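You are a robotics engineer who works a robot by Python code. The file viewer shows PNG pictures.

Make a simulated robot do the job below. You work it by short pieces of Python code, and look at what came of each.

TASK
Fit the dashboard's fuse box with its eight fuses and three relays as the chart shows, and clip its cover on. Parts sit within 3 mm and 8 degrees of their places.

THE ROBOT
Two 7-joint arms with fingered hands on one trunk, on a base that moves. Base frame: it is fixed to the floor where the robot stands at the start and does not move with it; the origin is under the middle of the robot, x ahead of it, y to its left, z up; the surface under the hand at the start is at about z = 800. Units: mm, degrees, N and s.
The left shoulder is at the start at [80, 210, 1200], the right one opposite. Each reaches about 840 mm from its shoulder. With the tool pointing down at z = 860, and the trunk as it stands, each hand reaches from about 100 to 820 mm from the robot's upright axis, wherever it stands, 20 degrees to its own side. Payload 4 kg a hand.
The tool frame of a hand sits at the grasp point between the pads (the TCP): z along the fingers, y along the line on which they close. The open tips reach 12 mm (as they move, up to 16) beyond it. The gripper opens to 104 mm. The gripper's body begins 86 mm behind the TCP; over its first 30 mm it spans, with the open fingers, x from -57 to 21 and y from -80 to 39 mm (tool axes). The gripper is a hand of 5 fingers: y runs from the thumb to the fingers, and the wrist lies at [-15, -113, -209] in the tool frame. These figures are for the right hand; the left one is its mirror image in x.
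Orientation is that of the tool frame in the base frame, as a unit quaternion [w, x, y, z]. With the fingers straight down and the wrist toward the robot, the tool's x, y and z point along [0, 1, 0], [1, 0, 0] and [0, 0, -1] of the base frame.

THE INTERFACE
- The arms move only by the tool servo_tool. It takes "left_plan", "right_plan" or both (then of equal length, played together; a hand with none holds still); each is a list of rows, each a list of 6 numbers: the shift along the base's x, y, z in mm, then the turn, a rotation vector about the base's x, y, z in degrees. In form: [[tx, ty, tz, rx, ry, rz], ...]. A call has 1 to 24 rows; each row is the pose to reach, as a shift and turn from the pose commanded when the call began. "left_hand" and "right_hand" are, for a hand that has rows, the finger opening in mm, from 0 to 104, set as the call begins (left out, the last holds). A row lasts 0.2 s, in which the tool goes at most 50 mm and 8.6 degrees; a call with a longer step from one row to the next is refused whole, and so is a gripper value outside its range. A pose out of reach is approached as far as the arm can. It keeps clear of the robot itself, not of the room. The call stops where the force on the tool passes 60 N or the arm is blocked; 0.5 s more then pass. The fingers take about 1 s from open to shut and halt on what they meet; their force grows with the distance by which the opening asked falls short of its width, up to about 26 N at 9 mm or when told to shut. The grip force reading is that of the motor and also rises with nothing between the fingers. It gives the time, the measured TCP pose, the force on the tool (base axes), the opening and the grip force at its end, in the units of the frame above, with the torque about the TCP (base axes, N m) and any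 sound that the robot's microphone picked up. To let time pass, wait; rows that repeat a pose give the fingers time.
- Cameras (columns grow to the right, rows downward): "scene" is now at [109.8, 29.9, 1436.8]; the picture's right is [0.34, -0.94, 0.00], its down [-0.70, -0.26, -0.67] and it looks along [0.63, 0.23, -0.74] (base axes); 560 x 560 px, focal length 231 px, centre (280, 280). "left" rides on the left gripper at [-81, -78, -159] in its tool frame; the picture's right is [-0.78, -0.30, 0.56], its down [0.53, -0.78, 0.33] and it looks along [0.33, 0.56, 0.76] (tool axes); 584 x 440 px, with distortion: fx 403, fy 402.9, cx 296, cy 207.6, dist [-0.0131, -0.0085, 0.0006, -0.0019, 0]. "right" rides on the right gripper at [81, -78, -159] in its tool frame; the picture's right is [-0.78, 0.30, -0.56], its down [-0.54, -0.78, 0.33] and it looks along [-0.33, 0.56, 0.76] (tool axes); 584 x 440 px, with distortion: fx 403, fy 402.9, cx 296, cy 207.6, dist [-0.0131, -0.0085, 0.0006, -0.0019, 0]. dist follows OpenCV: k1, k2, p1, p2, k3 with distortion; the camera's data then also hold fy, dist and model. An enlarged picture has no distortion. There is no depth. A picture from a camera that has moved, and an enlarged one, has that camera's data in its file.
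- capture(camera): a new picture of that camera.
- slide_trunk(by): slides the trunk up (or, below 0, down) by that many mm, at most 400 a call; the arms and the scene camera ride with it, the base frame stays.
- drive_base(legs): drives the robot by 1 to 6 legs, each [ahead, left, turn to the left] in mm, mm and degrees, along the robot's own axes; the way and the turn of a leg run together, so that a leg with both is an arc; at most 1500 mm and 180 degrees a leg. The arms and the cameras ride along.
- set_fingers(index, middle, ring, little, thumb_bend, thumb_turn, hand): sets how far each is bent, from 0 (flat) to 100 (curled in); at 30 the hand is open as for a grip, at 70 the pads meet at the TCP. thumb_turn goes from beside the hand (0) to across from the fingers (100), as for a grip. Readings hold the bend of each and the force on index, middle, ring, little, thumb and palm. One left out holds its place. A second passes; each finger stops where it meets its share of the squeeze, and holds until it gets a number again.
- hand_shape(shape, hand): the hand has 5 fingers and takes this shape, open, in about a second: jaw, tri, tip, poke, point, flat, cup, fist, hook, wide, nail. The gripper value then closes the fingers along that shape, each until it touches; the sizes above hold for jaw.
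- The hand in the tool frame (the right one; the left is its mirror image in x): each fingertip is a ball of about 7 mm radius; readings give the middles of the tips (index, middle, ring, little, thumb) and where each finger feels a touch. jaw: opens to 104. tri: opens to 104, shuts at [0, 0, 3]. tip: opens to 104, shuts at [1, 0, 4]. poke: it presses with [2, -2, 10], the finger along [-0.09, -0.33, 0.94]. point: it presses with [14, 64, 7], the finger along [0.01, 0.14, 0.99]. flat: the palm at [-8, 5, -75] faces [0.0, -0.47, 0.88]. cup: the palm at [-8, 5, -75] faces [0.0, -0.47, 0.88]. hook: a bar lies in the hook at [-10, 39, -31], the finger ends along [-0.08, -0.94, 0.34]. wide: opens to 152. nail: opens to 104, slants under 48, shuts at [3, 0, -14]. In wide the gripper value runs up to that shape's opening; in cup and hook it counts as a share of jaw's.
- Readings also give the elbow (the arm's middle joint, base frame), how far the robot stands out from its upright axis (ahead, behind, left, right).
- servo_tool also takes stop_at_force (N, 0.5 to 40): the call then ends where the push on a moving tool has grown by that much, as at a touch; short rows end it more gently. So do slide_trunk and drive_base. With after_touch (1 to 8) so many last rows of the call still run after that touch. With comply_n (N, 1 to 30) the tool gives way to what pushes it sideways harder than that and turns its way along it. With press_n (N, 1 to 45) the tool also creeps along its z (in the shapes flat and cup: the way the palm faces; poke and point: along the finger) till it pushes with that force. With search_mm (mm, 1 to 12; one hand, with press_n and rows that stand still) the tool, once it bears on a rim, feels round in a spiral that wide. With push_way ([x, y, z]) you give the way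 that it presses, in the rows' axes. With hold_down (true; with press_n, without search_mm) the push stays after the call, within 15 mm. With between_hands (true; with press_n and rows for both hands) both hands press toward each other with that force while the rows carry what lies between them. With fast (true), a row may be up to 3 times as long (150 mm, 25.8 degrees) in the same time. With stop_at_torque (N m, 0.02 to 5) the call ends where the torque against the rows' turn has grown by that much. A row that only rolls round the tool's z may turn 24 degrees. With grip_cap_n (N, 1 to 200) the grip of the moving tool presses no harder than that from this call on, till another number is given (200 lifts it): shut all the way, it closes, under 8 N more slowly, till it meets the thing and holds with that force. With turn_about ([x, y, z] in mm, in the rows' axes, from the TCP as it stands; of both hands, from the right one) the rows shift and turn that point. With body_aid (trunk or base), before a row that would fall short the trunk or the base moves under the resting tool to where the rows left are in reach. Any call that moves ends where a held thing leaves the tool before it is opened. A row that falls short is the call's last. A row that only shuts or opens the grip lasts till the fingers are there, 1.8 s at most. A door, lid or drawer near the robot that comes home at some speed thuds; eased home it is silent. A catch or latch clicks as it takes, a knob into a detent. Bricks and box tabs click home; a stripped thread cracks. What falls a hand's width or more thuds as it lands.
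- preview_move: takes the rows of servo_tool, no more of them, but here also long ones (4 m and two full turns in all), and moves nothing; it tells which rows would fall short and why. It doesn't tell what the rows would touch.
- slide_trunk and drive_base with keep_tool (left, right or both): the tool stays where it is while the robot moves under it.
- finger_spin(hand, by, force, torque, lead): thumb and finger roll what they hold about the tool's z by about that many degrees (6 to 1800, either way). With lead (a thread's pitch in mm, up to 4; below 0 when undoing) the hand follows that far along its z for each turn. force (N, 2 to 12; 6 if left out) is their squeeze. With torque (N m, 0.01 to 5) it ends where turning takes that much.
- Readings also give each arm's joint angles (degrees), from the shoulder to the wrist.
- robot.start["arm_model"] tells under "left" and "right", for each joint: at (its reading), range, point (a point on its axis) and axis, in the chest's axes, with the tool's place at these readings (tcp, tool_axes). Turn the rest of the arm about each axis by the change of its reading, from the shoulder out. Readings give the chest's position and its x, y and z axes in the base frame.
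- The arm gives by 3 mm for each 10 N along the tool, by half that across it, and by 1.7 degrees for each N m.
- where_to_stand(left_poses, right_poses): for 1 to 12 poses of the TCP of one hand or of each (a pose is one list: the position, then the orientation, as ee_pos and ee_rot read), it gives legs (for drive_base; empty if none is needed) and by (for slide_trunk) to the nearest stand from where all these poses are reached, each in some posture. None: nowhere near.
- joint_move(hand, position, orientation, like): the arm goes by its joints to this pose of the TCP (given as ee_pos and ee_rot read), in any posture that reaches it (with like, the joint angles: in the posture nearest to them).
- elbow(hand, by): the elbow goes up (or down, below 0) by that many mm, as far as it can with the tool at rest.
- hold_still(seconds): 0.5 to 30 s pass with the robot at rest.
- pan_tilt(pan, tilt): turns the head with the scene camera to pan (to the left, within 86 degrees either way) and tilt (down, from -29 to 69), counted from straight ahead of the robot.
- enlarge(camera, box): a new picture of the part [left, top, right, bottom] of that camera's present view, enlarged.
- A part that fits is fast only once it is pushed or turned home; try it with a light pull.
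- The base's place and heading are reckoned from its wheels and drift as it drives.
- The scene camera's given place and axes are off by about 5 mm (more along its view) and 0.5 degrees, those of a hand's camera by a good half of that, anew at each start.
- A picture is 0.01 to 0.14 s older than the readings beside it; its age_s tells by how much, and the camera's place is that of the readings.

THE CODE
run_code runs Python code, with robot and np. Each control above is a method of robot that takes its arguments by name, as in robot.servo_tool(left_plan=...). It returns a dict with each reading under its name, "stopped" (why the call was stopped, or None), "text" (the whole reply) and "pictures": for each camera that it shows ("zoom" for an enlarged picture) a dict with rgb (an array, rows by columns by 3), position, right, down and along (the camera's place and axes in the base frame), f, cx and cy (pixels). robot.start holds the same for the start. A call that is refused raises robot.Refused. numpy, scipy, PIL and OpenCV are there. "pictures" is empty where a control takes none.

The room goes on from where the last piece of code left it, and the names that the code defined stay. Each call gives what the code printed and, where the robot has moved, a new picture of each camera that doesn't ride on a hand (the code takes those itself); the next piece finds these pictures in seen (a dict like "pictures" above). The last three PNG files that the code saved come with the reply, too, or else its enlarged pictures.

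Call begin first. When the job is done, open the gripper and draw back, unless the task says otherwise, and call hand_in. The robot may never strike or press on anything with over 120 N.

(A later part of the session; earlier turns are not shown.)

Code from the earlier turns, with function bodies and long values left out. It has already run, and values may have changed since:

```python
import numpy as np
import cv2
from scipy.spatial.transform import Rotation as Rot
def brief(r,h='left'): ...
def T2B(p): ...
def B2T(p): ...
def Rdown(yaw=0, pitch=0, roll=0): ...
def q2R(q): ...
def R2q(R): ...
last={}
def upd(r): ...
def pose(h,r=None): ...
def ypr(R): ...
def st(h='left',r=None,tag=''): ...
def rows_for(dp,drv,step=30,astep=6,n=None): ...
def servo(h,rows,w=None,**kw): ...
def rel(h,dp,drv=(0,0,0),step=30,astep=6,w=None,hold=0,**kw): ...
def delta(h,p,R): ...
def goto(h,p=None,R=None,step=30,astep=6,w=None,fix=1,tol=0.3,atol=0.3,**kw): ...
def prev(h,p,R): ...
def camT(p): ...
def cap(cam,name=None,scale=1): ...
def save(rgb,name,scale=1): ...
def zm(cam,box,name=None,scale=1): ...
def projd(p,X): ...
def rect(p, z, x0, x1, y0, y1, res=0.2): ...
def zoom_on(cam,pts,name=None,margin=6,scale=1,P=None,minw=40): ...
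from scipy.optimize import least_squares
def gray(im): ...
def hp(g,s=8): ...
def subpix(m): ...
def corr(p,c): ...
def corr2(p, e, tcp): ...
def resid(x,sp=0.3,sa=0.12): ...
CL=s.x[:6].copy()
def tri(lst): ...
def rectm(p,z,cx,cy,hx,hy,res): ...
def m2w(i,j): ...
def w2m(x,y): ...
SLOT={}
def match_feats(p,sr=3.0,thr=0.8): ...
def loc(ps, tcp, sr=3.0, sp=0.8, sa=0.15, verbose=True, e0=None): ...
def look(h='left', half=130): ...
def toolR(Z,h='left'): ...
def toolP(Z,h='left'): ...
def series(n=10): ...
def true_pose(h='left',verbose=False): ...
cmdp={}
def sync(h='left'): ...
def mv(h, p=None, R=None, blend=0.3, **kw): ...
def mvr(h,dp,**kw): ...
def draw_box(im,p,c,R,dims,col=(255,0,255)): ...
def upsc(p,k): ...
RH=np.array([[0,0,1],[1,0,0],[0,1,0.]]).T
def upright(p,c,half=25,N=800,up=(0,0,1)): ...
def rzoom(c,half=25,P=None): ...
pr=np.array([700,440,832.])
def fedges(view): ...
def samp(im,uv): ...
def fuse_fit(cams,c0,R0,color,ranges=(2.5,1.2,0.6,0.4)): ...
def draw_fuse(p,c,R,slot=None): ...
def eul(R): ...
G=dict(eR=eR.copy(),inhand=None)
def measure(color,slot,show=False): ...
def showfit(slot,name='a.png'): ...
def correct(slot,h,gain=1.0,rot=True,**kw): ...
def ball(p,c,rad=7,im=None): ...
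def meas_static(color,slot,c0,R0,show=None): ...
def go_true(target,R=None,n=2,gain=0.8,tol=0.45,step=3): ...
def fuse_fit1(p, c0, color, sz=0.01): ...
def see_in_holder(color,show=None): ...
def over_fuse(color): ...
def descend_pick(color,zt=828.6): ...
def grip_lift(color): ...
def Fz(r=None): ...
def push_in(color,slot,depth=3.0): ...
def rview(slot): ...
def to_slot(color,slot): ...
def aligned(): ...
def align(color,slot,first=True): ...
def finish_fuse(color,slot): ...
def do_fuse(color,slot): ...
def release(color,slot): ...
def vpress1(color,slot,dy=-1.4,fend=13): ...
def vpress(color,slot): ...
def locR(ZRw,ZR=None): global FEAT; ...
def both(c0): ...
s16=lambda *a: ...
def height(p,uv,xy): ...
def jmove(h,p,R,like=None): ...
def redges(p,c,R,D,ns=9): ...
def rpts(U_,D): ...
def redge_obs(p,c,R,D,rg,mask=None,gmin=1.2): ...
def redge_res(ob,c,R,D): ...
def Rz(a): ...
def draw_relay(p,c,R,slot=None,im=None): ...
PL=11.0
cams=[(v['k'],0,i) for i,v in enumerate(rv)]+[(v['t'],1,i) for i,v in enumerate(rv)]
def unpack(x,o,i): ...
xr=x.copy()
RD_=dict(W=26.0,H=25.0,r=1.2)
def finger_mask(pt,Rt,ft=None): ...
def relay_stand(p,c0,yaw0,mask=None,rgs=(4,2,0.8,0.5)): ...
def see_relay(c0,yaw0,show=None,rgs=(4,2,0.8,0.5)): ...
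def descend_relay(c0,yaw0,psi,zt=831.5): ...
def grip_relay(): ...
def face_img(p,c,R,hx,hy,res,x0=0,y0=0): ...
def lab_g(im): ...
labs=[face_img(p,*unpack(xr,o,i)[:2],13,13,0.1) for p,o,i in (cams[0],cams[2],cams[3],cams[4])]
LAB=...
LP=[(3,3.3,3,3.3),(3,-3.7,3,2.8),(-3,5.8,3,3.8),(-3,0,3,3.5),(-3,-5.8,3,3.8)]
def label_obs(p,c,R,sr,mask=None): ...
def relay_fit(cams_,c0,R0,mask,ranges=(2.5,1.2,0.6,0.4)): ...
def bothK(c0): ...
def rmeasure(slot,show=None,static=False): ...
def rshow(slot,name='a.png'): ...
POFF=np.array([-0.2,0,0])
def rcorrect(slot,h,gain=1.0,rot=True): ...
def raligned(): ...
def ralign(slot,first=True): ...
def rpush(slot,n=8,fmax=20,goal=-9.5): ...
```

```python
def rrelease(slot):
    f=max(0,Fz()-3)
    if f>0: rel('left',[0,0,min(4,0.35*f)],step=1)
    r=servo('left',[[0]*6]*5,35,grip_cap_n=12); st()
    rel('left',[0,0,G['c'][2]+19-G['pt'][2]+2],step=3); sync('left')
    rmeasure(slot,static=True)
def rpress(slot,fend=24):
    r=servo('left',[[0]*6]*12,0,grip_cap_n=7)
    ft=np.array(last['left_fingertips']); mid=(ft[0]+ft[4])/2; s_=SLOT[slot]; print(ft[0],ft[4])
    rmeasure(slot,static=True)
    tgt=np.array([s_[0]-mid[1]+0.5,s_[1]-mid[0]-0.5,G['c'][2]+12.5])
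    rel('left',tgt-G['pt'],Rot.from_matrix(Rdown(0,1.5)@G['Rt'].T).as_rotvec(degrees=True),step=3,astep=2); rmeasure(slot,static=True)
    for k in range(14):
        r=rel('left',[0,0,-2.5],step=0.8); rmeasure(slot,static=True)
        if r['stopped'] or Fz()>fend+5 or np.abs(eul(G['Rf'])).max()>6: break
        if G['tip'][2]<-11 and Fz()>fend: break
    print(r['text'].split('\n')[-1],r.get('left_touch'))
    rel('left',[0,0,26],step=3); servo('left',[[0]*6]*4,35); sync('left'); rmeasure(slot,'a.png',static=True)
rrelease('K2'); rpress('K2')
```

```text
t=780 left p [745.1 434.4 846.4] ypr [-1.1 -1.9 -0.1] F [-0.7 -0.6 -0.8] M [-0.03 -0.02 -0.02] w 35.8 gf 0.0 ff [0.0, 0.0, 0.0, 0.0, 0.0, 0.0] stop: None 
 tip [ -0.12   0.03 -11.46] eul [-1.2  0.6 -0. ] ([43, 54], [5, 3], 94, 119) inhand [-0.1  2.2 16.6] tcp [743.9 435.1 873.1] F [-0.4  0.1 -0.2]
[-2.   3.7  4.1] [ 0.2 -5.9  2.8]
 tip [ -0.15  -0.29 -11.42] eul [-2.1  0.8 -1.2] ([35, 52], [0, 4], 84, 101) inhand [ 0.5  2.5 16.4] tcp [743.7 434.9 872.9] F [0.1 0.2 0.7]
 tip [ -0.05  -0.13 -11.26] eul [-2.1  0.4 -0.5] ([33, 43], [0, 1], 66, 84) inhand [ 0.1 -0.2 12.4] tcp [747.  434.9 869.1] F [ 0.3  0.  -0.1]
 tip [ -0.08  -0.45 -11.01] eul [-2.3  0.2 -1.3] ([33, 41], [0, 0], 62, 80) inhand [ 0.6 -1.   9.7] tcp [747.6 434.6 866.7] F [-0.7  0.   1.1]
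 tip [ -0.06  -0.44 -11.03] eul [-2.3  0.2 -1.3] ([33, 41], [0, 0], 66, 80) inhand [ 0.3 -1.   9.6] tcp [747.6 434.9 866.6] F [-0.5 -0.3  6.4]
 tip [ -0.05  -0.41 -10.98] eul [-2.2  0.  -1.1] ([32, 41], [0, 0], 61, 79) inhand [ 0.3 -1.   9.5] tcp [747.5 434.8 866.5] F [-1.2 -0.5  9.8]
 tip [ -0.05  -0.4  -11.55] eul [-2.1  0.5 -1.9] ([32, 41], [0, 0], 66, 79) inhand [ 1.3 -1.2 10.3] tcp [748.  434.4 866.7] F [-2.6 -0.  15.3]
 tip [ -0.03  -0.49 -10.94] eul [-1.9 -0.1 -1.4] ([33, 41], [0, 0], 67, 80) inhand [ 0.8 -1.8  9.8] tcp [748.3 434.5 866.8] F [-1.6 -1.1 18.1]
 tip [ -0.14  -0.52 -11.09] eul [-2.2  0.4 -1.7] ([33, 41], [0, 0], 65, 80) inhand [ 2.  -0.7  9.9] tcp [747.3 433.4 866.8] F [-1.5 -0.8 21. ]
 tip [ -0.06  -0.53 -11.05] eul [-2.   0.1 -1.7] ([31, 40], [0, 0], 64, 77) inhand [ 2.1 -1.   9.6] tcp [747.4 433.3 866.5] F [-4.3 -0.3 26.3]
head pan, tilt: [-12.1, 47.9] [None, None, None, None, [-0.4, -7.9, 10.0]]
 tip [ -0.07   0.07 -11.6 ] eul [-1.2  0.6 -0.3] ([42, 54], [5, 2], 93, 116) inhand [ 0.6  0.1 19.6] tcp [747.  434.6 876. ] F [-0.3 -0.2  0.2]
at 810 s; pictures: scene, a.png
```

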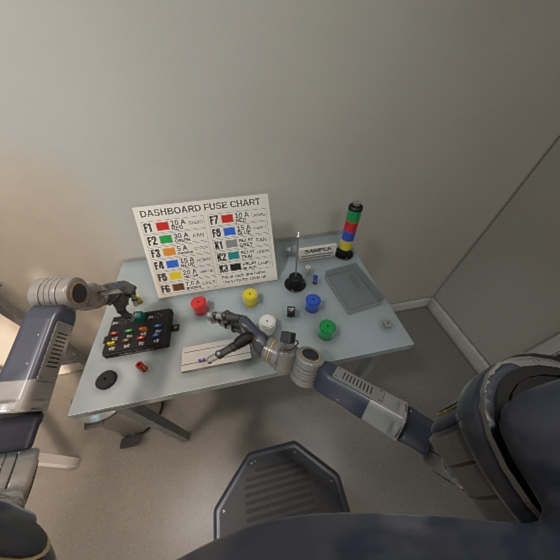

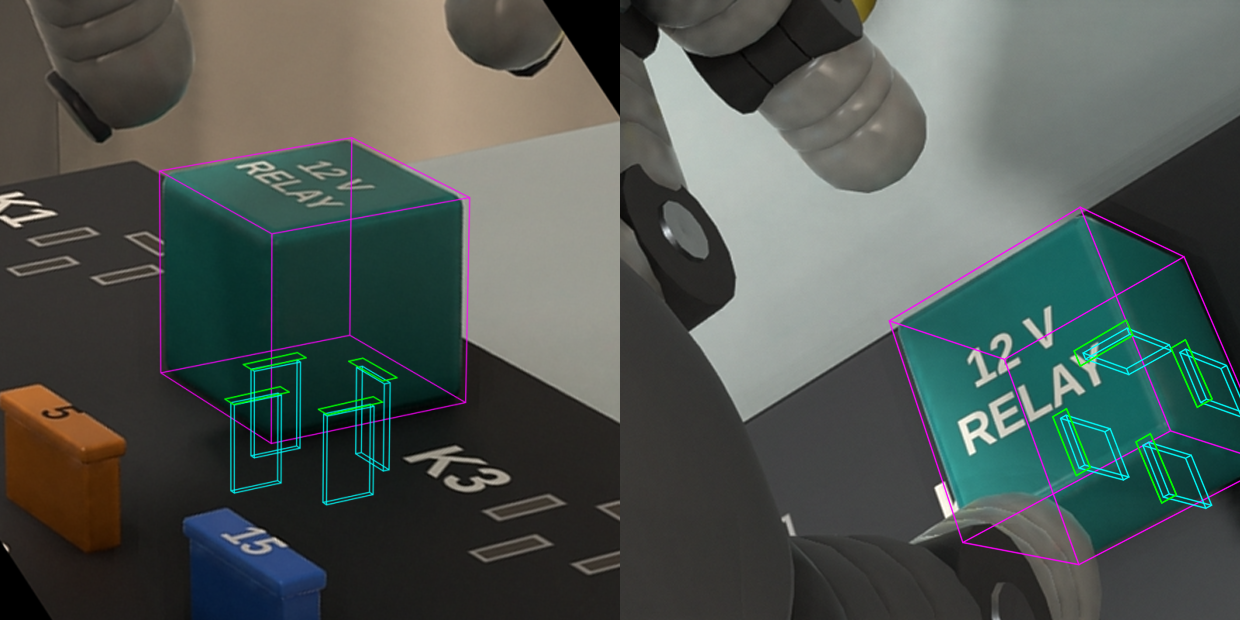

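```python
def right_away():
    sync('right'); mv('right',[520,80,990],RH,step=30)
    t=prev('right',[500,-100,1060],Rdown()); print(t.split('\n')[0])
    if t.startswith('every'): mv('right',[500,-100,1060],Rdown(),step=30)
    else:
        mv('right',[520,20,1050],RH,step=30); jmove('right',[528,-215,1100],Rdown(),[86,77,-49,127,82,-100,31])
    mv('right',[500,-340,1100],Rdown(-20)); st('right'); print(last['right_joint angles'])
def right_view(p=(580,200,935)):
    sync('right'); mv('right',[500,-100,1050],Rdown(),step=30)
    mv('right',[520,80,980],RH,step=30); mv('right',p,RH,step=25); st('right')
mv('left',[735,435,915],Rdown(),step=10)
right_away()
BLACK=np.array([681,-29.5,836.])
print(prev('left',[680,262,900],Rdown(95)).split('\n')[0]); print(prev('left',[680,262,900],Rdown(-85)).split('\n')[0])
mv('left',[680,-30,915],Rdown(-15.6),step=25,w=42); st()
c,yaw=descend_relay(BLACK,164.4,-15.6,zt=832)
```

```text
right hand would fall short: row 7, 8, 9, 10, 11, 12, 13, 14, 15 (row 7: the arm would meet the robot's body; short by 13.0 mm and 6.0 degrees; another posture of the arm reaches the last pose; with body_aid the robot looks for a place from which the rows are in reach)
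 t=819 right p [ 499.  -341.  1099.2] ypr [-19.9  -0.5  -0.5] F [0.6 0.3 0. ] M [0.   0.01 0.02] w 103.5 gf 0.2 ff [0.0, 0.0, 0.1, 0.0, 0.0, 0.1] stop: None 
[104.2, 76.1, -51.3, 119.4, 76.9, -97.2, 24.3]
every row is in reach
every row is in reach
 t=824 left p [678.5 -32.2 915. ] ypr [-15.5   0.1   0.1] F [ 0.6 -0.1  0.6] M [-0.01 -0.02  0.01] w 40.5 gf 0.1 ff [0.1, 0.0, 0.1, 0.1, 0.0, 0.1] stop: None 
 relay [681.2 -28.4 836. ] 164.5 (43, 43) tcp [682.5 -28.3 865.6] [682.  -27.7 866.3] in tool [-0.5 -1.2 29.6]
 relay [679.8 -27.9 836. ] 164.6 (45, 45) tcp [679.3 -27.9 849. ] [680.7 -27.5 848.7] in tool [ 0.1  0.5 13. ]
 relay [681.8 -28.1 836. ] 164.6 (51, 50) tcp [682.7 -27.7 830.8] [681.1 -28.5 830.5] in tool [-0.6 -0.8 -5.2]
 relay [680.9 -28.  836. ] 164.7 (50, 49) tcp [681.7 -28.3 832. ] [681.7 -28.7 832.2] in tool [ 0.1 -0.9 -4. ]
 t=831 left p [681.7 -28.7 832.2] ypr [-15.3   0.1   0.1] F [-0.1 -0.5  0.1] M [-0.01  0.03  0.01] w 40.5 gf 0.0 ff [0.0, 0.0, 0.1, 0.0, 0.0, 0.1] stop: None 
[[0.4, 27.3, 3.8], [9.5, -4.4, -47.4], [24.3, -7.4, -56.2], [36.5, -8.3, -62.4], [0.0, -27.9, 2.6]]
at 831 s; pictures: scene, a.png, b.png
```

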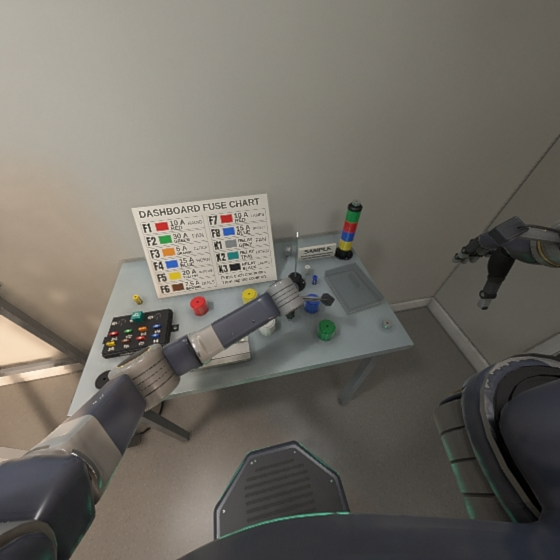

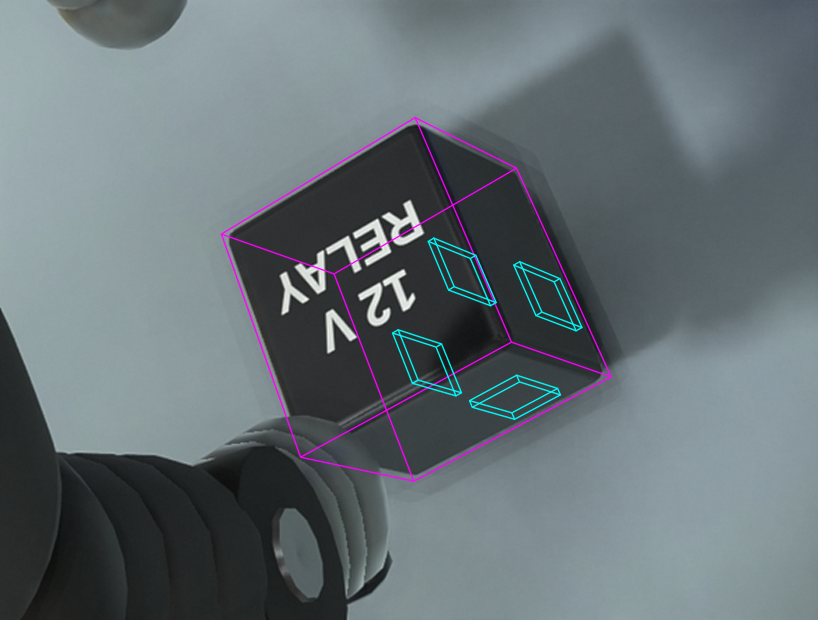

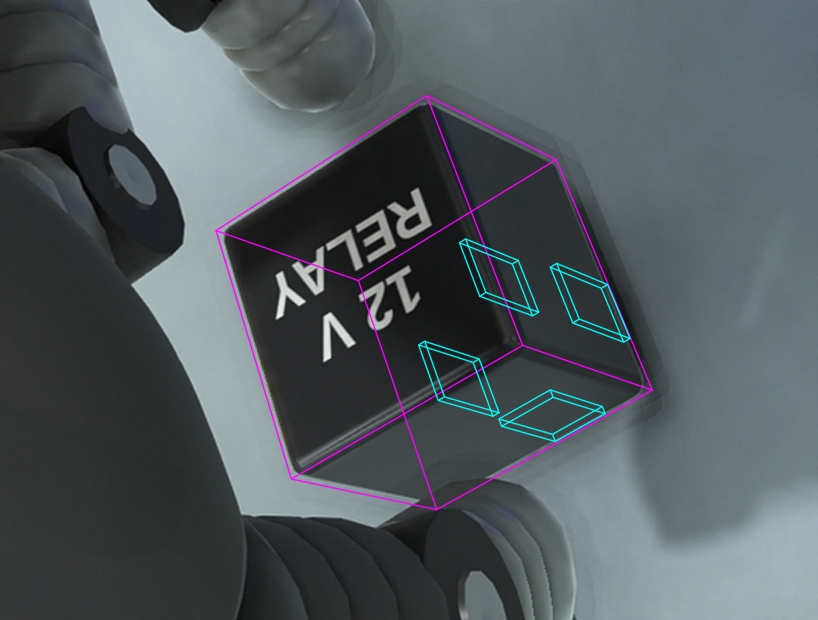

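```python
ok=grip_relay(); print(ok)
SPOT=np.array([682,262.])
def inhand_single(c_in,R_in,show=None):
    Z=upsc(look('left',62),1.4); pt=toolP(Z); Rt=toolR(Z)
    c,Rf,q=relay_fit([Z],pt+Rt@c_in,Rt@R_in,finger_mask(pt,Rt))
    print(' held',c.round(1),eul(Rf).round(1),q,'inhand',(Rt.T@(c-pt)).round(1))
    if show: save(draw_relay(Z,c,Rf),show)
    return c,Rf,pt
if ok:
    mv('left',[675,180,912],Rdown(20),step=20,astep=5); mv('left',[SPOT[0],SPOT[1],905],Rdown(95),step=20,astep=5); st(); print(last['left_joint angles'],B2T(last['left_elbow']))
    mv('left',[SPOT[0],SPOT[1],850],step=6); upd(robot.hold_still(seconds=0.5)); st()
    c,Rf,pt=inhand_single(np.array([0,0,-5.]),Rdown(95).T@Rz(275),'a.png')
    save(cap('left')['rgb'],'b.png',1.6)
```

```text
t=834 left p [681.8 -28.6 832.4] ypr [-15.3   0.1   0.1] F [-0.3 -0.6  0. ] M [ 0.01  0.01 -0.03] w 19.8 gf 5.8 ff [6.0, 0.0, 0.0, 0.1, 6.1, 0.0] stop: None 
[0.1, 16.8, 4.0] [0.0, -18.8, 2.7] [[-0.2, 13.2, 4.1], None, None, None, [-0.1, -12.6, 3.0]]
 t=834 left p [681.8 -28.6 832.1] ypr [-15.3   0.1   0.1] F [-0.4 -0.3 -0.1] M [-0.   -0.01 -0.01] w 21.1 gf 8.7 ff [8.8, 0.1, 0.1, 0.0, 8.8, 0.0] stop: None 
 t=837 left p [683.2 -29.1 909.4] ypr [-15.3   0.1   0.1] F [-0.1  0.3 -1.2] M [ 0.03  0.   -0.02] w 21.1 gf 9.1 ff [8.8, 0.0, 0.0, 0.1, 8.8, 0.0] stop: None 
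True
 t=844 left p [682.7 262.8 907. ] ypr [95.3 -0.4  0.2] F [ 0.2 -0.2 -1.5] M [-0.01  0.03  0.02] w 21.1 gf 9.3 ff [8.6, 0.0, 0.0, 0.0, 8.5, 0.0] stop: None 
[14.8, 82.3, -96.6, 70.9, 66.7, -114.1, 149.6] [ 530.10473534  406.79171522 1159.4       ]
 t=846 left p [680.5 262.9 851. ] ypr [95.3 -0.4  0. ] F [-1.3 -0.3  0.1] M [ 0.04 -0.   -0.01] w 21.1 gf 8.9 ff [8.8, 0.1, 0.0, 0.0, 8.8, 0.0] stop: None 
 held [681.6 263.8 853.7] [-84.4  -0.7   0.7] ([37], [5], 51, 53) inhand [ 0.1  1.5 -3.7]
at 846 s; pictures: scene, a.png, b.png
```

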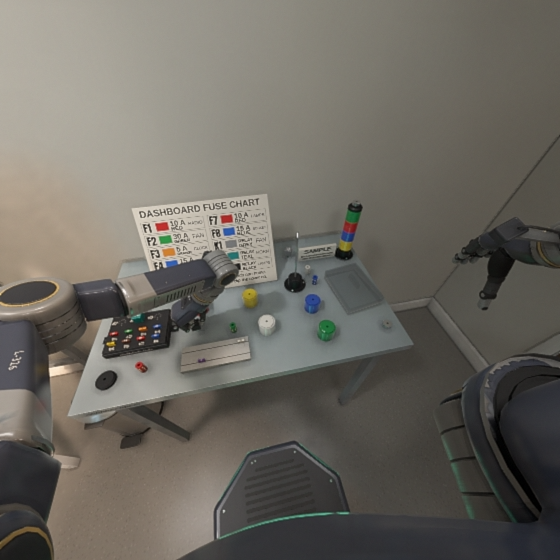

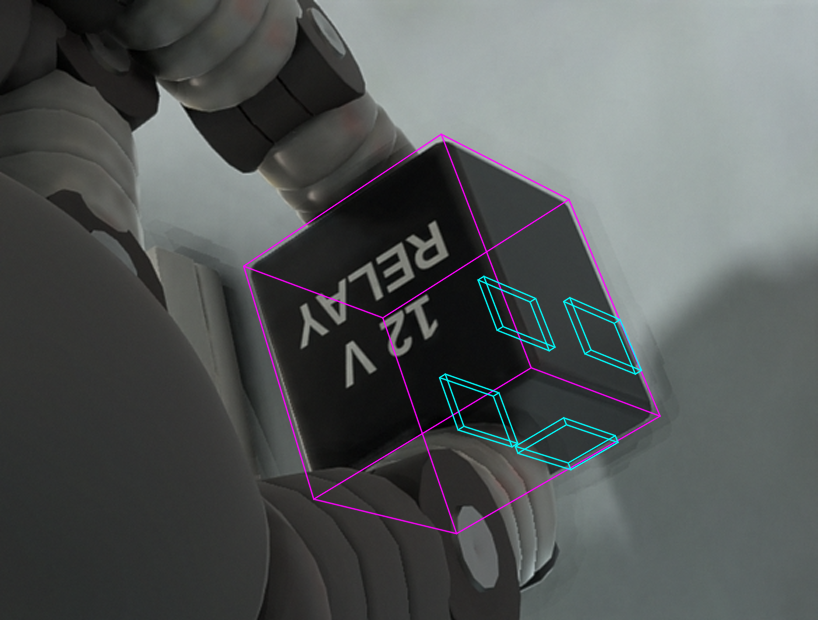

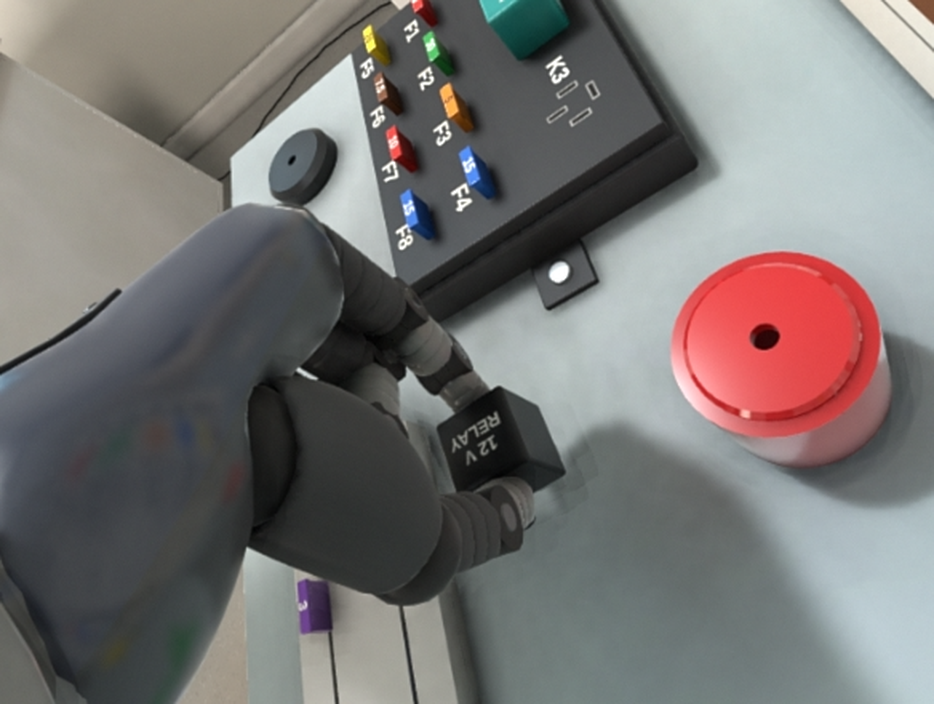

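```python
def set_down(h='left',zfast=837):
    sync(h); mv(h,np.r_[cmdp[h][0][:2],zfast],step=3)
    r=rel(h,[0,0,-10],step=0.5,stop_at_force=2.2); st(h)
    if not r['stopped']: r=rel(h,[0,0,-3],step=0.5,stop_at_force=2.2); st(h)
    servo(h,[[0]*6]*2,0,grip_cap_n=3); servo(h,[[0]*6]*7,42); st(h)
    sync(h); mvr(h,[0,0,25],step=3)
set_down()
c,yaw,d,z=see_relay(np.r_[SPOT+[0,1.5],836],-84.4,'c.png')
mv('left',[SPOT[0],SPOT[1],900],step=10)
mv('left',[SPOT[0],SPOT[1],900],Rdown(5),astep=6); mv('left',[SPOT[0],SPOT[1],900],Rdown(yaw),astep=6); st()
c,yaw=descend_relay(c,yaw,yaw,zt=832)
```

```text
STOPPED stopped in row 12 (left hand): the force on the tool changed by as much as was asked; the commanded pose now lies on the row's line, as far along as the tool got
 t=851 left p [681.9 262.6 831.7] ypr [95.3 -0.4  0. ] F [0.8 0.2 0.7] M [0.   0.01 0.02] w 20.0 gf 8.5 ff [8.5, 0.0, 0.0, 0.0, 8.6, 0.0] stop: stopped in row 12 (left hand): the force on the tool changed by as much as was asked; the commanded pose now lies on the row's line, as far along as the tool got 
 t=854 left p [681.9 262.6 831.4] ypr [95.3 -0.4  0. ] F [-0.4  0.1  0.2] M [-0.01  0.    0.02] w 42.2 gf 0.1 ff [0.0, 0.0, 0.0, 0.0, 0.1, 0.0] stop: None 
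 relay [681.3 263.5 836. ] -85.4 (46, 44) tcp [682.5 261.  857.3] [682.  259.9 857.2] in tool [ 0.9  2.4 21.4]
 t=865 left p [683.4 261.8 899.3] ypr [-85.4   0.1  -0.4] F [-0.1  0.1 -0.4] M [ 0.01 -0.01  0.01] w 42.2 gf 0.0 ff [0.0, 0.0, 0.0, 0.0, 0.0, 0.0] stop: None 
 relay [684.4 261.2 836. ] -85.3 (44, 44) tcp [680.8 263.6 865. ] [681.  262.3 864.2] in tool [ 3.3  2.7 29. ]
 relay [683.  262.1 836. ] -85.2 (44, 44) tcp [685.1 260.8 848.1] [685.1 259.8 848.3] in tool [-1.9 -1.5 12.1]
 relay [685.4 260.5 836. ] -85.0 (52, 52) tcp [685.1 260.4 832.6] [683.4 259.4 832.3] in tool [ 0.3 -0.1 -3.4]
 t=871 left p [683.4 259.4 832.3] ypr [-85.4   0.    0. ] F [ 0.3 -0.4 -0.8] M [-0.02  0.01  0.01] w 42.2 gf 0.1 ff [0.0, 0.0, 0.0, 0.0, 0.0, 0.0] stop: None 
[[-0.4, 27.7, 3.8], [9.3, -4.1, -46.8], [24.6, -7.5, -55.9], [36.6, -8.1, -62.2], [-0.1, -28.3, 3.2]]
at 871 s; pictures: scene, c.png, a.png, b.png
```

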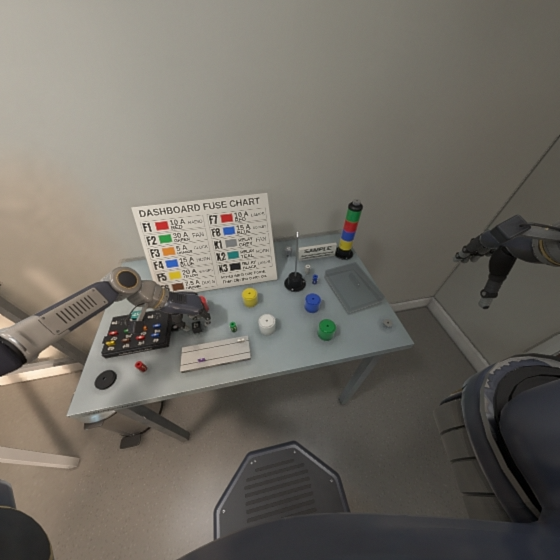

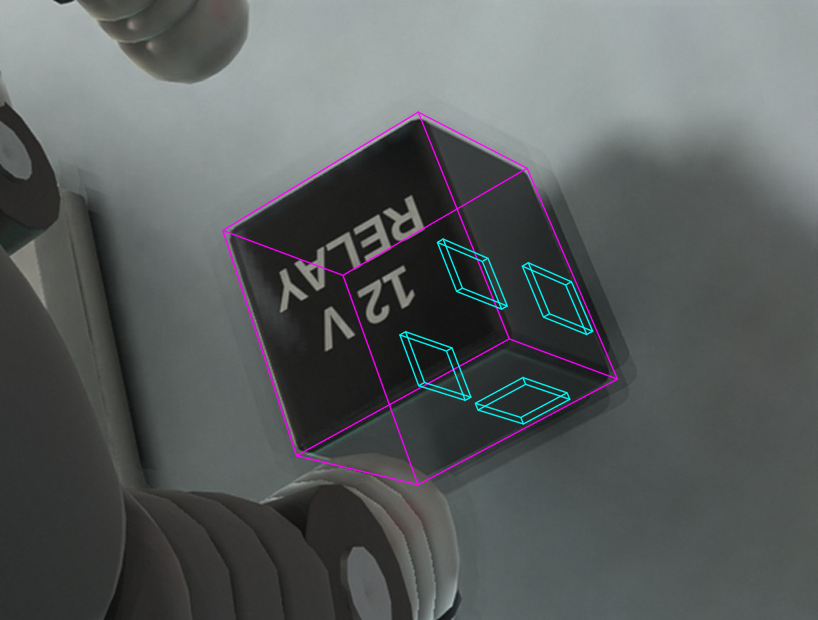

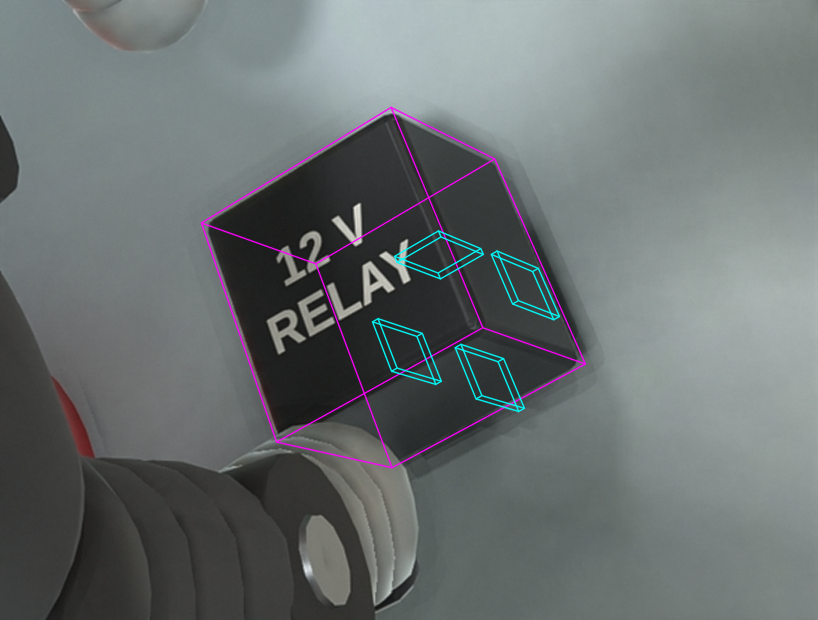

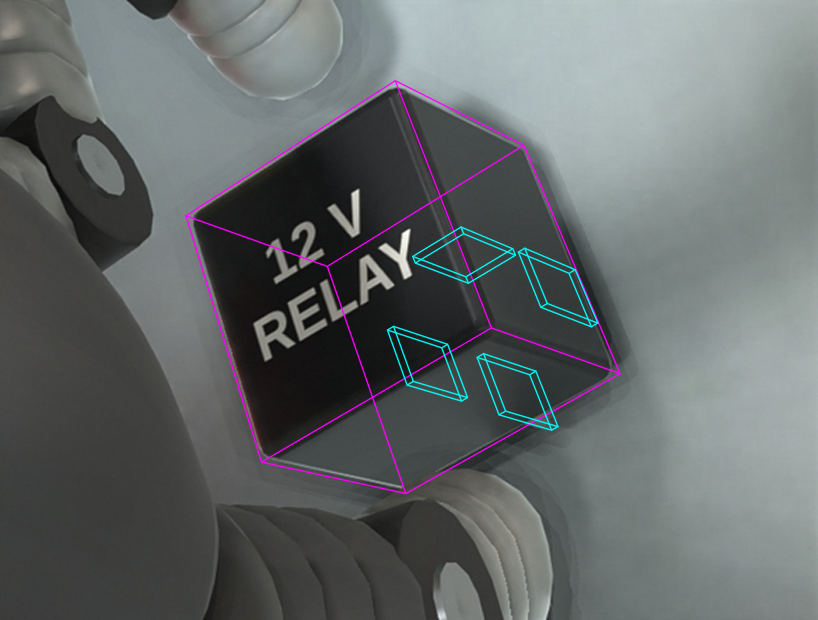

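```python
ok=grip_relay(); print(ok)
if ok:
    mv('left',[746,383,908],Rdown(0),step=15,astep=5); st()
    right_view((570,160,935))
    mv('left',[745.5,383,875],Rdown(0),step=6); upd(robot.hold_still(seconds=0.8)); st()
    G['inhand']=(np.array([0,0.8,-5.]),Rdown().T.copy()); G['verb']=True
    rmeasure('K3'); rmeasure('K3','a.png'); save(G['U']['rgb'],'b.png'); G['verb']=False
    save(cap('left')['rgb'],'c.png',1.6)
```

```text
t=874 left p [683.4 259.1 832.1] ypr [-85.4   0.    0. ] F [-0.5 -0.2 -0.3] M [ 0.02 -0.03  0.01] w 21.4 gf 5.1 ff [5.8, 0.0, 0.0, 0.0, 5.7, 0.0] stop: None 
[0.0, 17.6, 3.8] [-0.2, -19.1, 3.0] [[-0.8, 12.7, 4.0], None, None, None, [0.0, -13.0, 3.0]]
 t=874 left p [683.5 259.2 832. ] ypr [-85.4   0.    0. ] F [-0.6  0.5 -0.1] M [ 0.02  0.   -0.01] w 20.8 gf 8.7 ff [8.4, 0.0, 0.0, 0.0, 8.4, 0.1] stop: None 
 t=877 left p [682.1 260.9 909.6] ypr [-85.4  -0.    0.1] F [ 0.1  0.7 -0.4] M [-0.03  0.02 -0.01] w 20.6 gf 8.6 ff [8.4, 0.0, 0.0, 0.1, 8.4, 0.0] stop: None 
True
 t=882 left p [746.6 381.2 907.4] ypr [0.1 0.2 0.1] F [-0.1  0.1  0. ] M [ 0.01  0.02 -0.03] w 20.6 gf 8.6 ff [8.4, 0.0, 0.1, 0.0, 8.3, 0.1] stop: None 
 t=890 right p [571.  162.8 935. ] ypr [ 0.1 -0.  90.2] F [0.3 0.1 0.1] M [0.02 0.   0.03] w 103.5 gf 0.1 ff [0.1, 0.0, 0.0, 0.1, 0.0, 0.0] stop: None 
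 t=893 left p [745.1 382.5 875.4] ypr [ 0.  -0.3  0. ] F [-0.4 -0.4 -0.6] M [-0.02 -0.04  0.03] w 21.5 gf 8.6 ff [8.7, 0.0, 0.0, 0.0, 8.8, 0.0] stop: None 
loc n 10 e [ 0.01  0.4  -0.86  0.04 -0.1  -0.07] rms 0.008
 tip [-2.39 -0.64 12.87] eul [ 0.3  2.1 -0.2] ([39, 42], [5, 5], 72, 107) inhand [-0.5  0.6 -6.7] tcp [744.6 382.8 874.2] F [-0.4 -0.4 -0.6]
loc n 10 e [ 0.01  0.4  -0.86  0.04 -0.11 -0.07] rms 0.007
 tip [-2.41 -0.65 12.9 ] eul [ 0.2  2.1 -0.2] ([39, 42], [5, 5], 70, 107) inhand [-0.5  0.6 -6.7] tcp [744.6 382.8 874.2] F [-0.4 -0.4 -0.6]
at 893 s; pictures: scene, a.png, b.png, c.png
```

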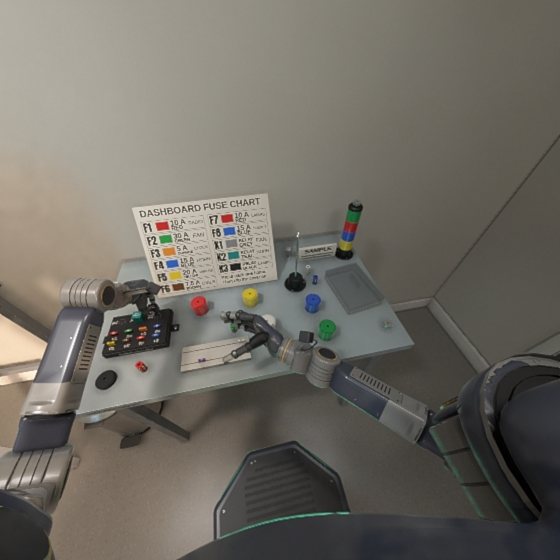

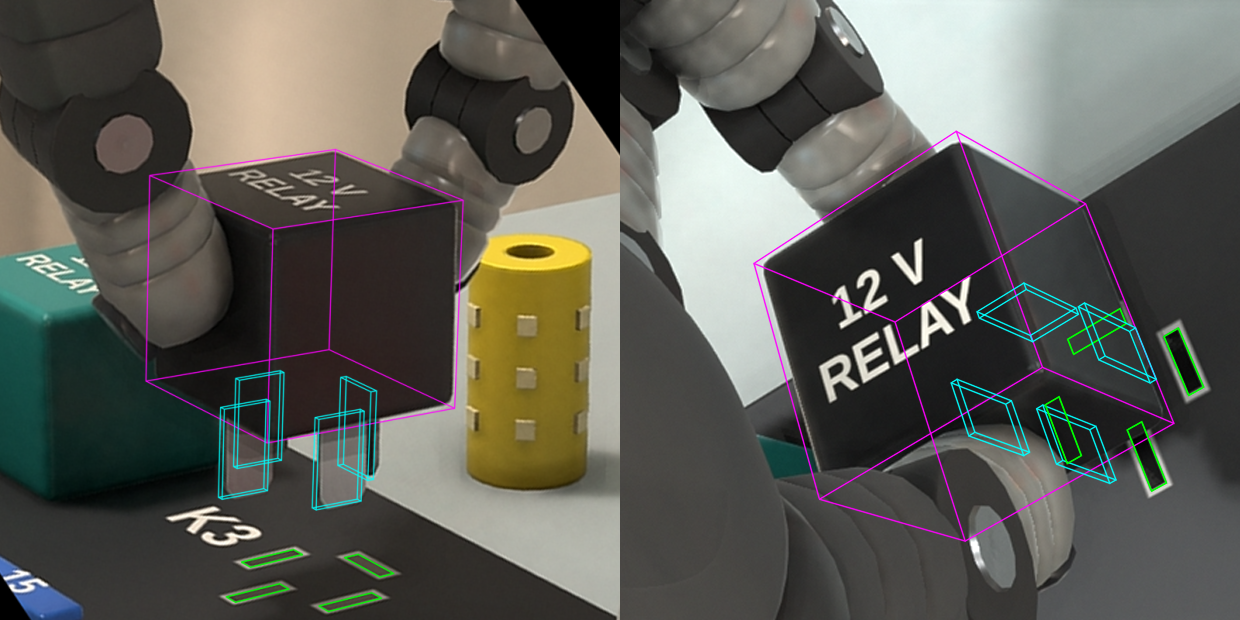

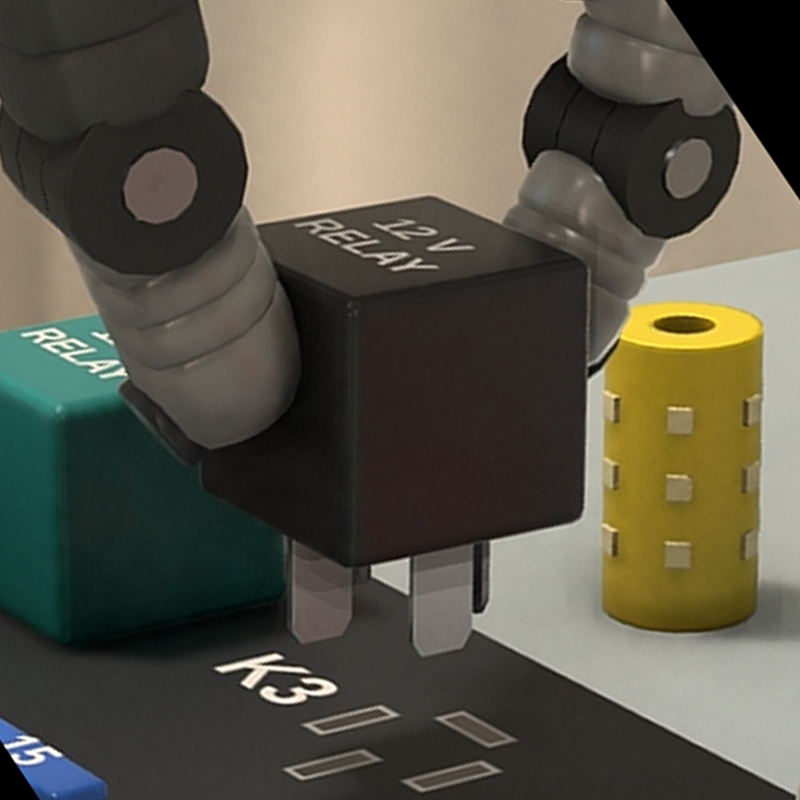

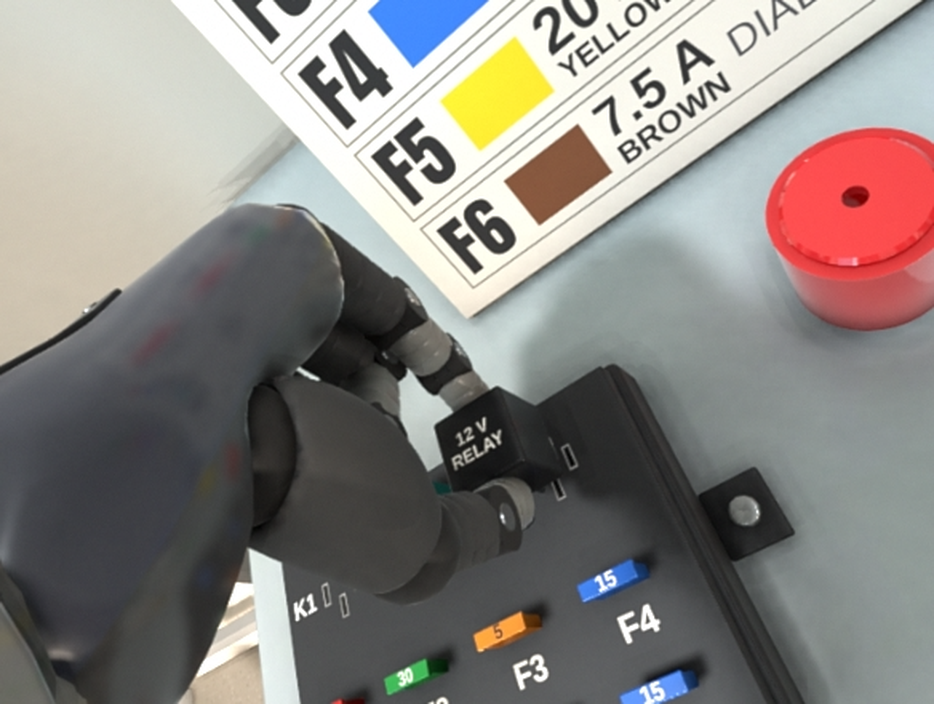

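```python
POFF=np.array([-0.35,-0.05,0])
def rinsert(slot):
    if not ralign(slot): return 'align'
    r=rel('left',[0,0,-(G['tip'][2]+2.0)],step=0.75,stop_at_force=4); rmeasure(slot)
    if G['tip'][2]>-1.8: r=rel('left',[0,0,-2],step=0.7); rmeasure(slot)
    rshow(slot); save(G['U']['rgb'],'b.png')
    if G['tip'][2]>-1.5 or np.abs(eul(G['Rf'])).max()>5 or np.abs(G['tip'][:2]-POFF[:2]).max()>0.8: return 'entry'
    e=eul(G['Rf']); rel('left',[np.clip(-0.35*e[1],-1.2,1.2),np.clip(0.35*e[2],-1.4,1.4),0])
    servo('left',[[0]*6]*3,0,grip_cap_n=18); rmeasure(slot)
    rpush(slot,12,23,-10.8); rshow(slot); save(G['U']['rgb'],'b.png')
    return 'in'
print(rinsert('K3'))
```

```text
tip [ 0.48 -1.22  4.11] eul [-0.2  0.1 -0.3] ([39, 42], [5, 5], 78, 107) inhand [-0.5  0.6 -6.6] tcp [746.5 382.2 865.5] F [-0.3 -0.9 -0.6]
 tip [0.59 0.16 1.62] eul [-0.1 -0.  -0.3] ([39, 42], [5, 5], 79, 107) inhand [-0.5  0.6 -6.7] tcp [746.5 383.6 862.9] F [ 0.9 -0.6 -0.2]
 tip [ 0.19 -0.02  0.65] eul [ 0.1 -0.1 -0.3] ([39, 41], [5, 5], 71, 106) inhand [-0.6  0.5 -6.9] tcp [746.3 383.6 861.7] F [-0.  -0.4  0. ]
 tip [-0.66 -0.17  1.07] eul [-0.5 -0.  -0.5] ([39, 42], [5, 5], 76, 107) inhand [-0.3  0.7 -6.4] tcp [745.2 383.2 862.7] F [0.8 0.6 0.3]
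 tip [-0.78 -0.27 -1.59] eul [-0.1 -0.  -2. ] ([39, 42], [5, 5], 78, 107) inhand [-0.3  0.6 -6.8] tcp [745.2 384.1 859.5] F [0.6 0.5 1.3]
 tip [-0.88 -0.29 -1.95] eul [-0.  -0.1 -1.2] ([39, 42], [5, 5], 74, 107) inhand [-0.4  0.6 -6.9] tcp [745.  383.7 859.2] F [ 0.1 -0.1  1.7]
 tip [-0.75 -0.19 -2.38] eul [ 0.3  0.1 -0.5] ([38, 41], [5, 5], 72, 105) inhand [-0.6  0.6 -7.1] tcp [745.3 383.5 858.5] F [-1.1 -0.6  1.1]
 tip [-0.95 -0.48 -3.05] eul [ 0.7  0.2 -0.5] ([37, 39], [5, 5], 65, 102) inhand [-0.8  0.2 -7.6] tcp [745.6 383.4 857.3] F [-2.2  0.5  4.3]
 tip [-1.12 -0.22 -3.78] eul [0.  0.  1.3] ([38, 40], [5, 5], 67, 104) inhand [-0.9  0.3 -7.6] tcp [745.3 382.6 856.6] F [-1.7  0.4  6.7]
 tip [-0.82 -0.13 -5.09] eul [-0.   0.4  1.1] ([38, 38], [5, 5], 76, 102) inhand [-0.7  0.4 -7.4] tcp [745.6 382.7 855.5] F [-2.7  0.3  7.5]
 tip [-0.86 -0.18 -5.44] eul [-0.1  0.1 -0.4] ([36, 39], [5, 5], 77, 101) inhand [-0.5  0.4 -7.6] tcp [745.5 383.4 854.9] F [-3.7  0.1  9.8]
 tip [-0.96 -0.2  -6.  ] eul [-0.2  0.7 -0.3] ([37, 38], [5, 5], 78, 101) inhand [-0.6  0.3 -8. ] tcp [745.8 383.3 853.9] F [-2.3  0.8 13.5]
 tip [-0.8  -0.14 -6.34] eul [-0.2  0.3  0.4] ([37, 38], [5, 5], 73, 101) inhand [-0.6  0.4 -8. ] tcp [745.6 383.  853.6] F [-3.4  0.  14.2]
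 tip [-0.81 -0.14 -6.84] eul [-0.2  0.4  0.2] ([36, 38], [5, 5], 75, 100) inhand [-0.6  0.7 -8.7] tcp [745.5 383.1 852.4] F [-1.8  1.1 16.5]
 tip [-0.72 -0.11 -7.19] eul [-0.1  0.4  0. ] ([37, 37], [5, 5], 78, 100) inhand [-0.5  0.9 -8.9] tcp [745.4 383.1 851.9] F [-0.9 -0.  19.6]
 tip [ -0.79  -0.31 -11.23] eul [-0.2  1.6 -0.7] ([38, 38], [5, 5], 71, 102) inhand [-0.5  0.9 -9.3] tcp [746.1 383.5 847.5] F [-1.9 -0.3 14.9]
 t=908 left p [745.3 384.  847.7] ypr [-0.5 -2.9 -0. ] F [-1.9 -0.3 14.9] M [-0.01  0.03 -0.02] w 21.7 gf 18.3 ff [18.9, 0.0, 0.0, 0.0, 20.5, 0.0] stop: None 
in
at 908 s; pictures: scene, a.png, b.png
```

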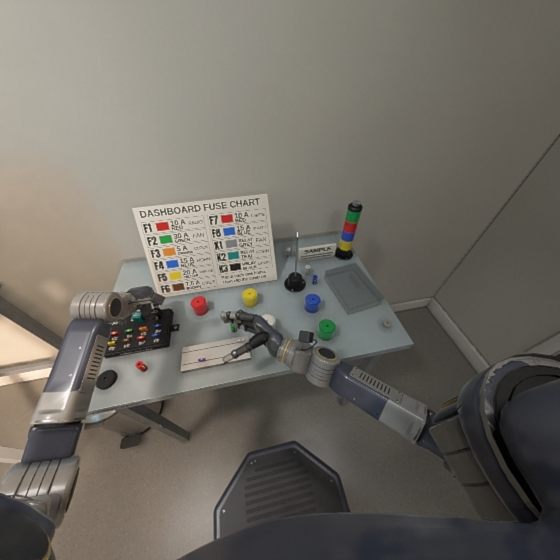

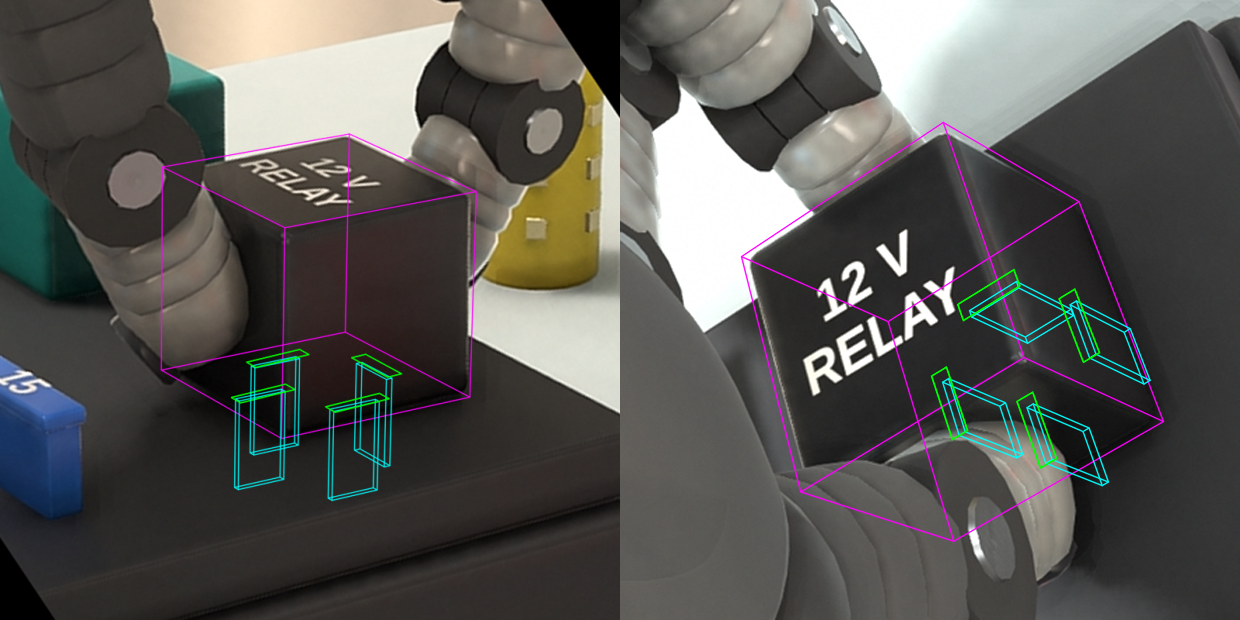

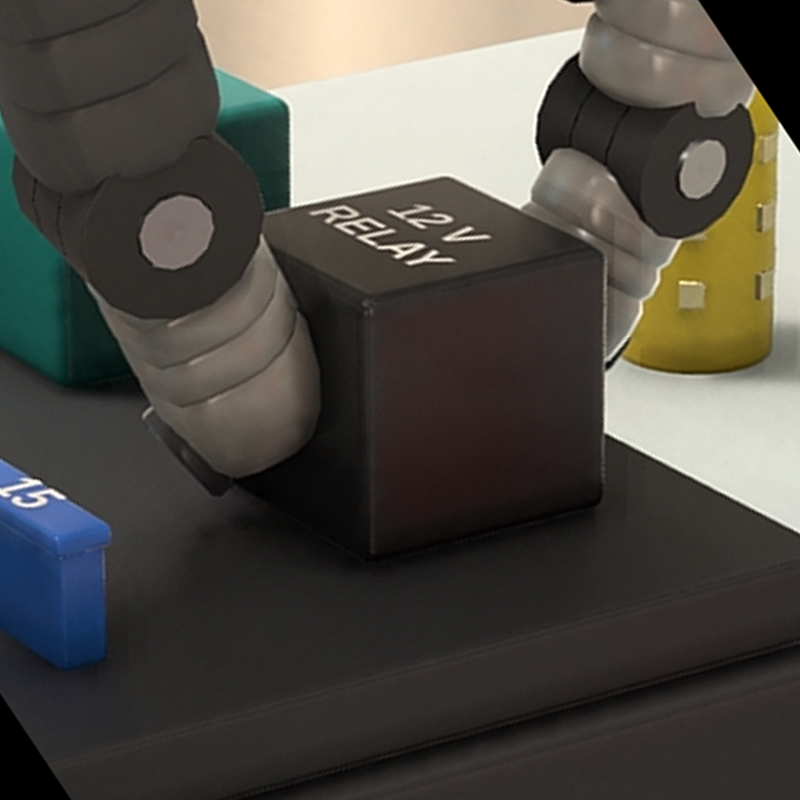

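```python
rrelease('K3'); rpress('K3',22)
```

```text
t=912 left p [745.7 383.4 849.9] ypr [-0.5 -2.5 -0. ] F [ 0.2  0.3 -0.5] M [-0.   -0.01  0.01] w 36.0 gf 0.0 ff [0.0, 0.0, 0.0, 0.0, 0.0, 0.1] stop: None 
 tip [ -0.85  -0.3  -11.24] eul [-0.8  1.7 -0.6] ([43, 54], [5, 5], 81, 123) inhand [-1.5  0.7 15. ] tcp [745.2 384.4 871.7] F [ 0.3  0.6 -0.3]
[-2.5  5.9  4. ] [-0.1 -4.2  2.6]
 tip [  0.07  -0.38 -11.33] eul [-1.7  0.  -1.5] ([34, 47], [0, 3], 70, 93) inhand [-0.7  0.7 15. ] tcp [745.  384.1 871.6] F [0.5 0.7 0.4]
 tip [  0.17  -0.2  -11.2 ] eul [-1.2 -0.4 -0.8] ([34, 43], [0, 1], 74, 85) inhand [-0.1  1.1 12.1] tcp [745.5 383.1 868.9] F [-0.  -0.4 -0.2]
 tip [  0.25  -0.13 -11.18] eul [-1.3 -0.7 -0.5] ([33, 41], [0, 0], 74, 80) inhand [-0.1  1.2 10.4] tcp [745.3 383.  867.2] F [-0.6 -0.1  0. ]
 tip [  0.26  -0.18 -11.19] eul [-1.4 -0.7 -0.7] ([34, 41], [0, 0], 73, 81) inhand [ 0.1  0.7 10.2] tcp [745.6 382.9 867. ] F [ 1.2 -0.8  6.6]
 tip [  0.22  -0.2  -11.17] eul [-1.3 -0.5 -0.7] ([34, 41], [0, 0], 73, 81) inhand [ 0.1  0.4 10. ] tcp [746.1 382.9 866.8] F [ 0.4 -0.3  8.4]
 tip [  0.25  -0.18 -11.15] eul [-1.5 -0.6 -0.4] ([33, 41], [0, 0], 73, 80) inhand [-0.  -0.   9.8] tcp [746.4 382.9 866.7] F [-0.8  0.6 11.2]
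 tip [  0.26  -0.14 -11.2 ] eul [-1.4 -0.6 -0.5] ([33, 41], [0, 0], 72, 80) inhand [ 0.1 -0.   9.8] tcp [746.4 382.8 866.6] F [-1.3  0.1 17.1]
 tip [  0.24  -0.15 -11.24] eul [-1.3 -0.5 -0.5] ([33, 41], [0, 0], 73, 80) inhand [0.1 0.  9.9] tcp [746.3 382.9 866.6] F [-1.3 -0.2 20.2]
 tip [  0.27  -0.09 -11.24] eul [-1.2 -0.6 -0.3] ([33, 41], [0, 0], 73, 80) inhand [0.1 0.  9.9] tcp [746.3 382.8 866.6] F [-2.4  0.1 24.1]
head pan, tilt: [-12.1, 47.9] [[-2.9, 4.2, 7.9], None, None, None, [-1.9, -4.7, 8.7]]
 tip [ -1.17  -1.18 -10.98] eul [-1.6  1.7 -1.7] ([36, 54], [5, 5], 80, 116) inhand [-1.   1.9 20.1] tcp [744.9 383.6 877.2] F [-0.5 -0.  -0.3]
at 930 s; pictures: scene, a.png
```

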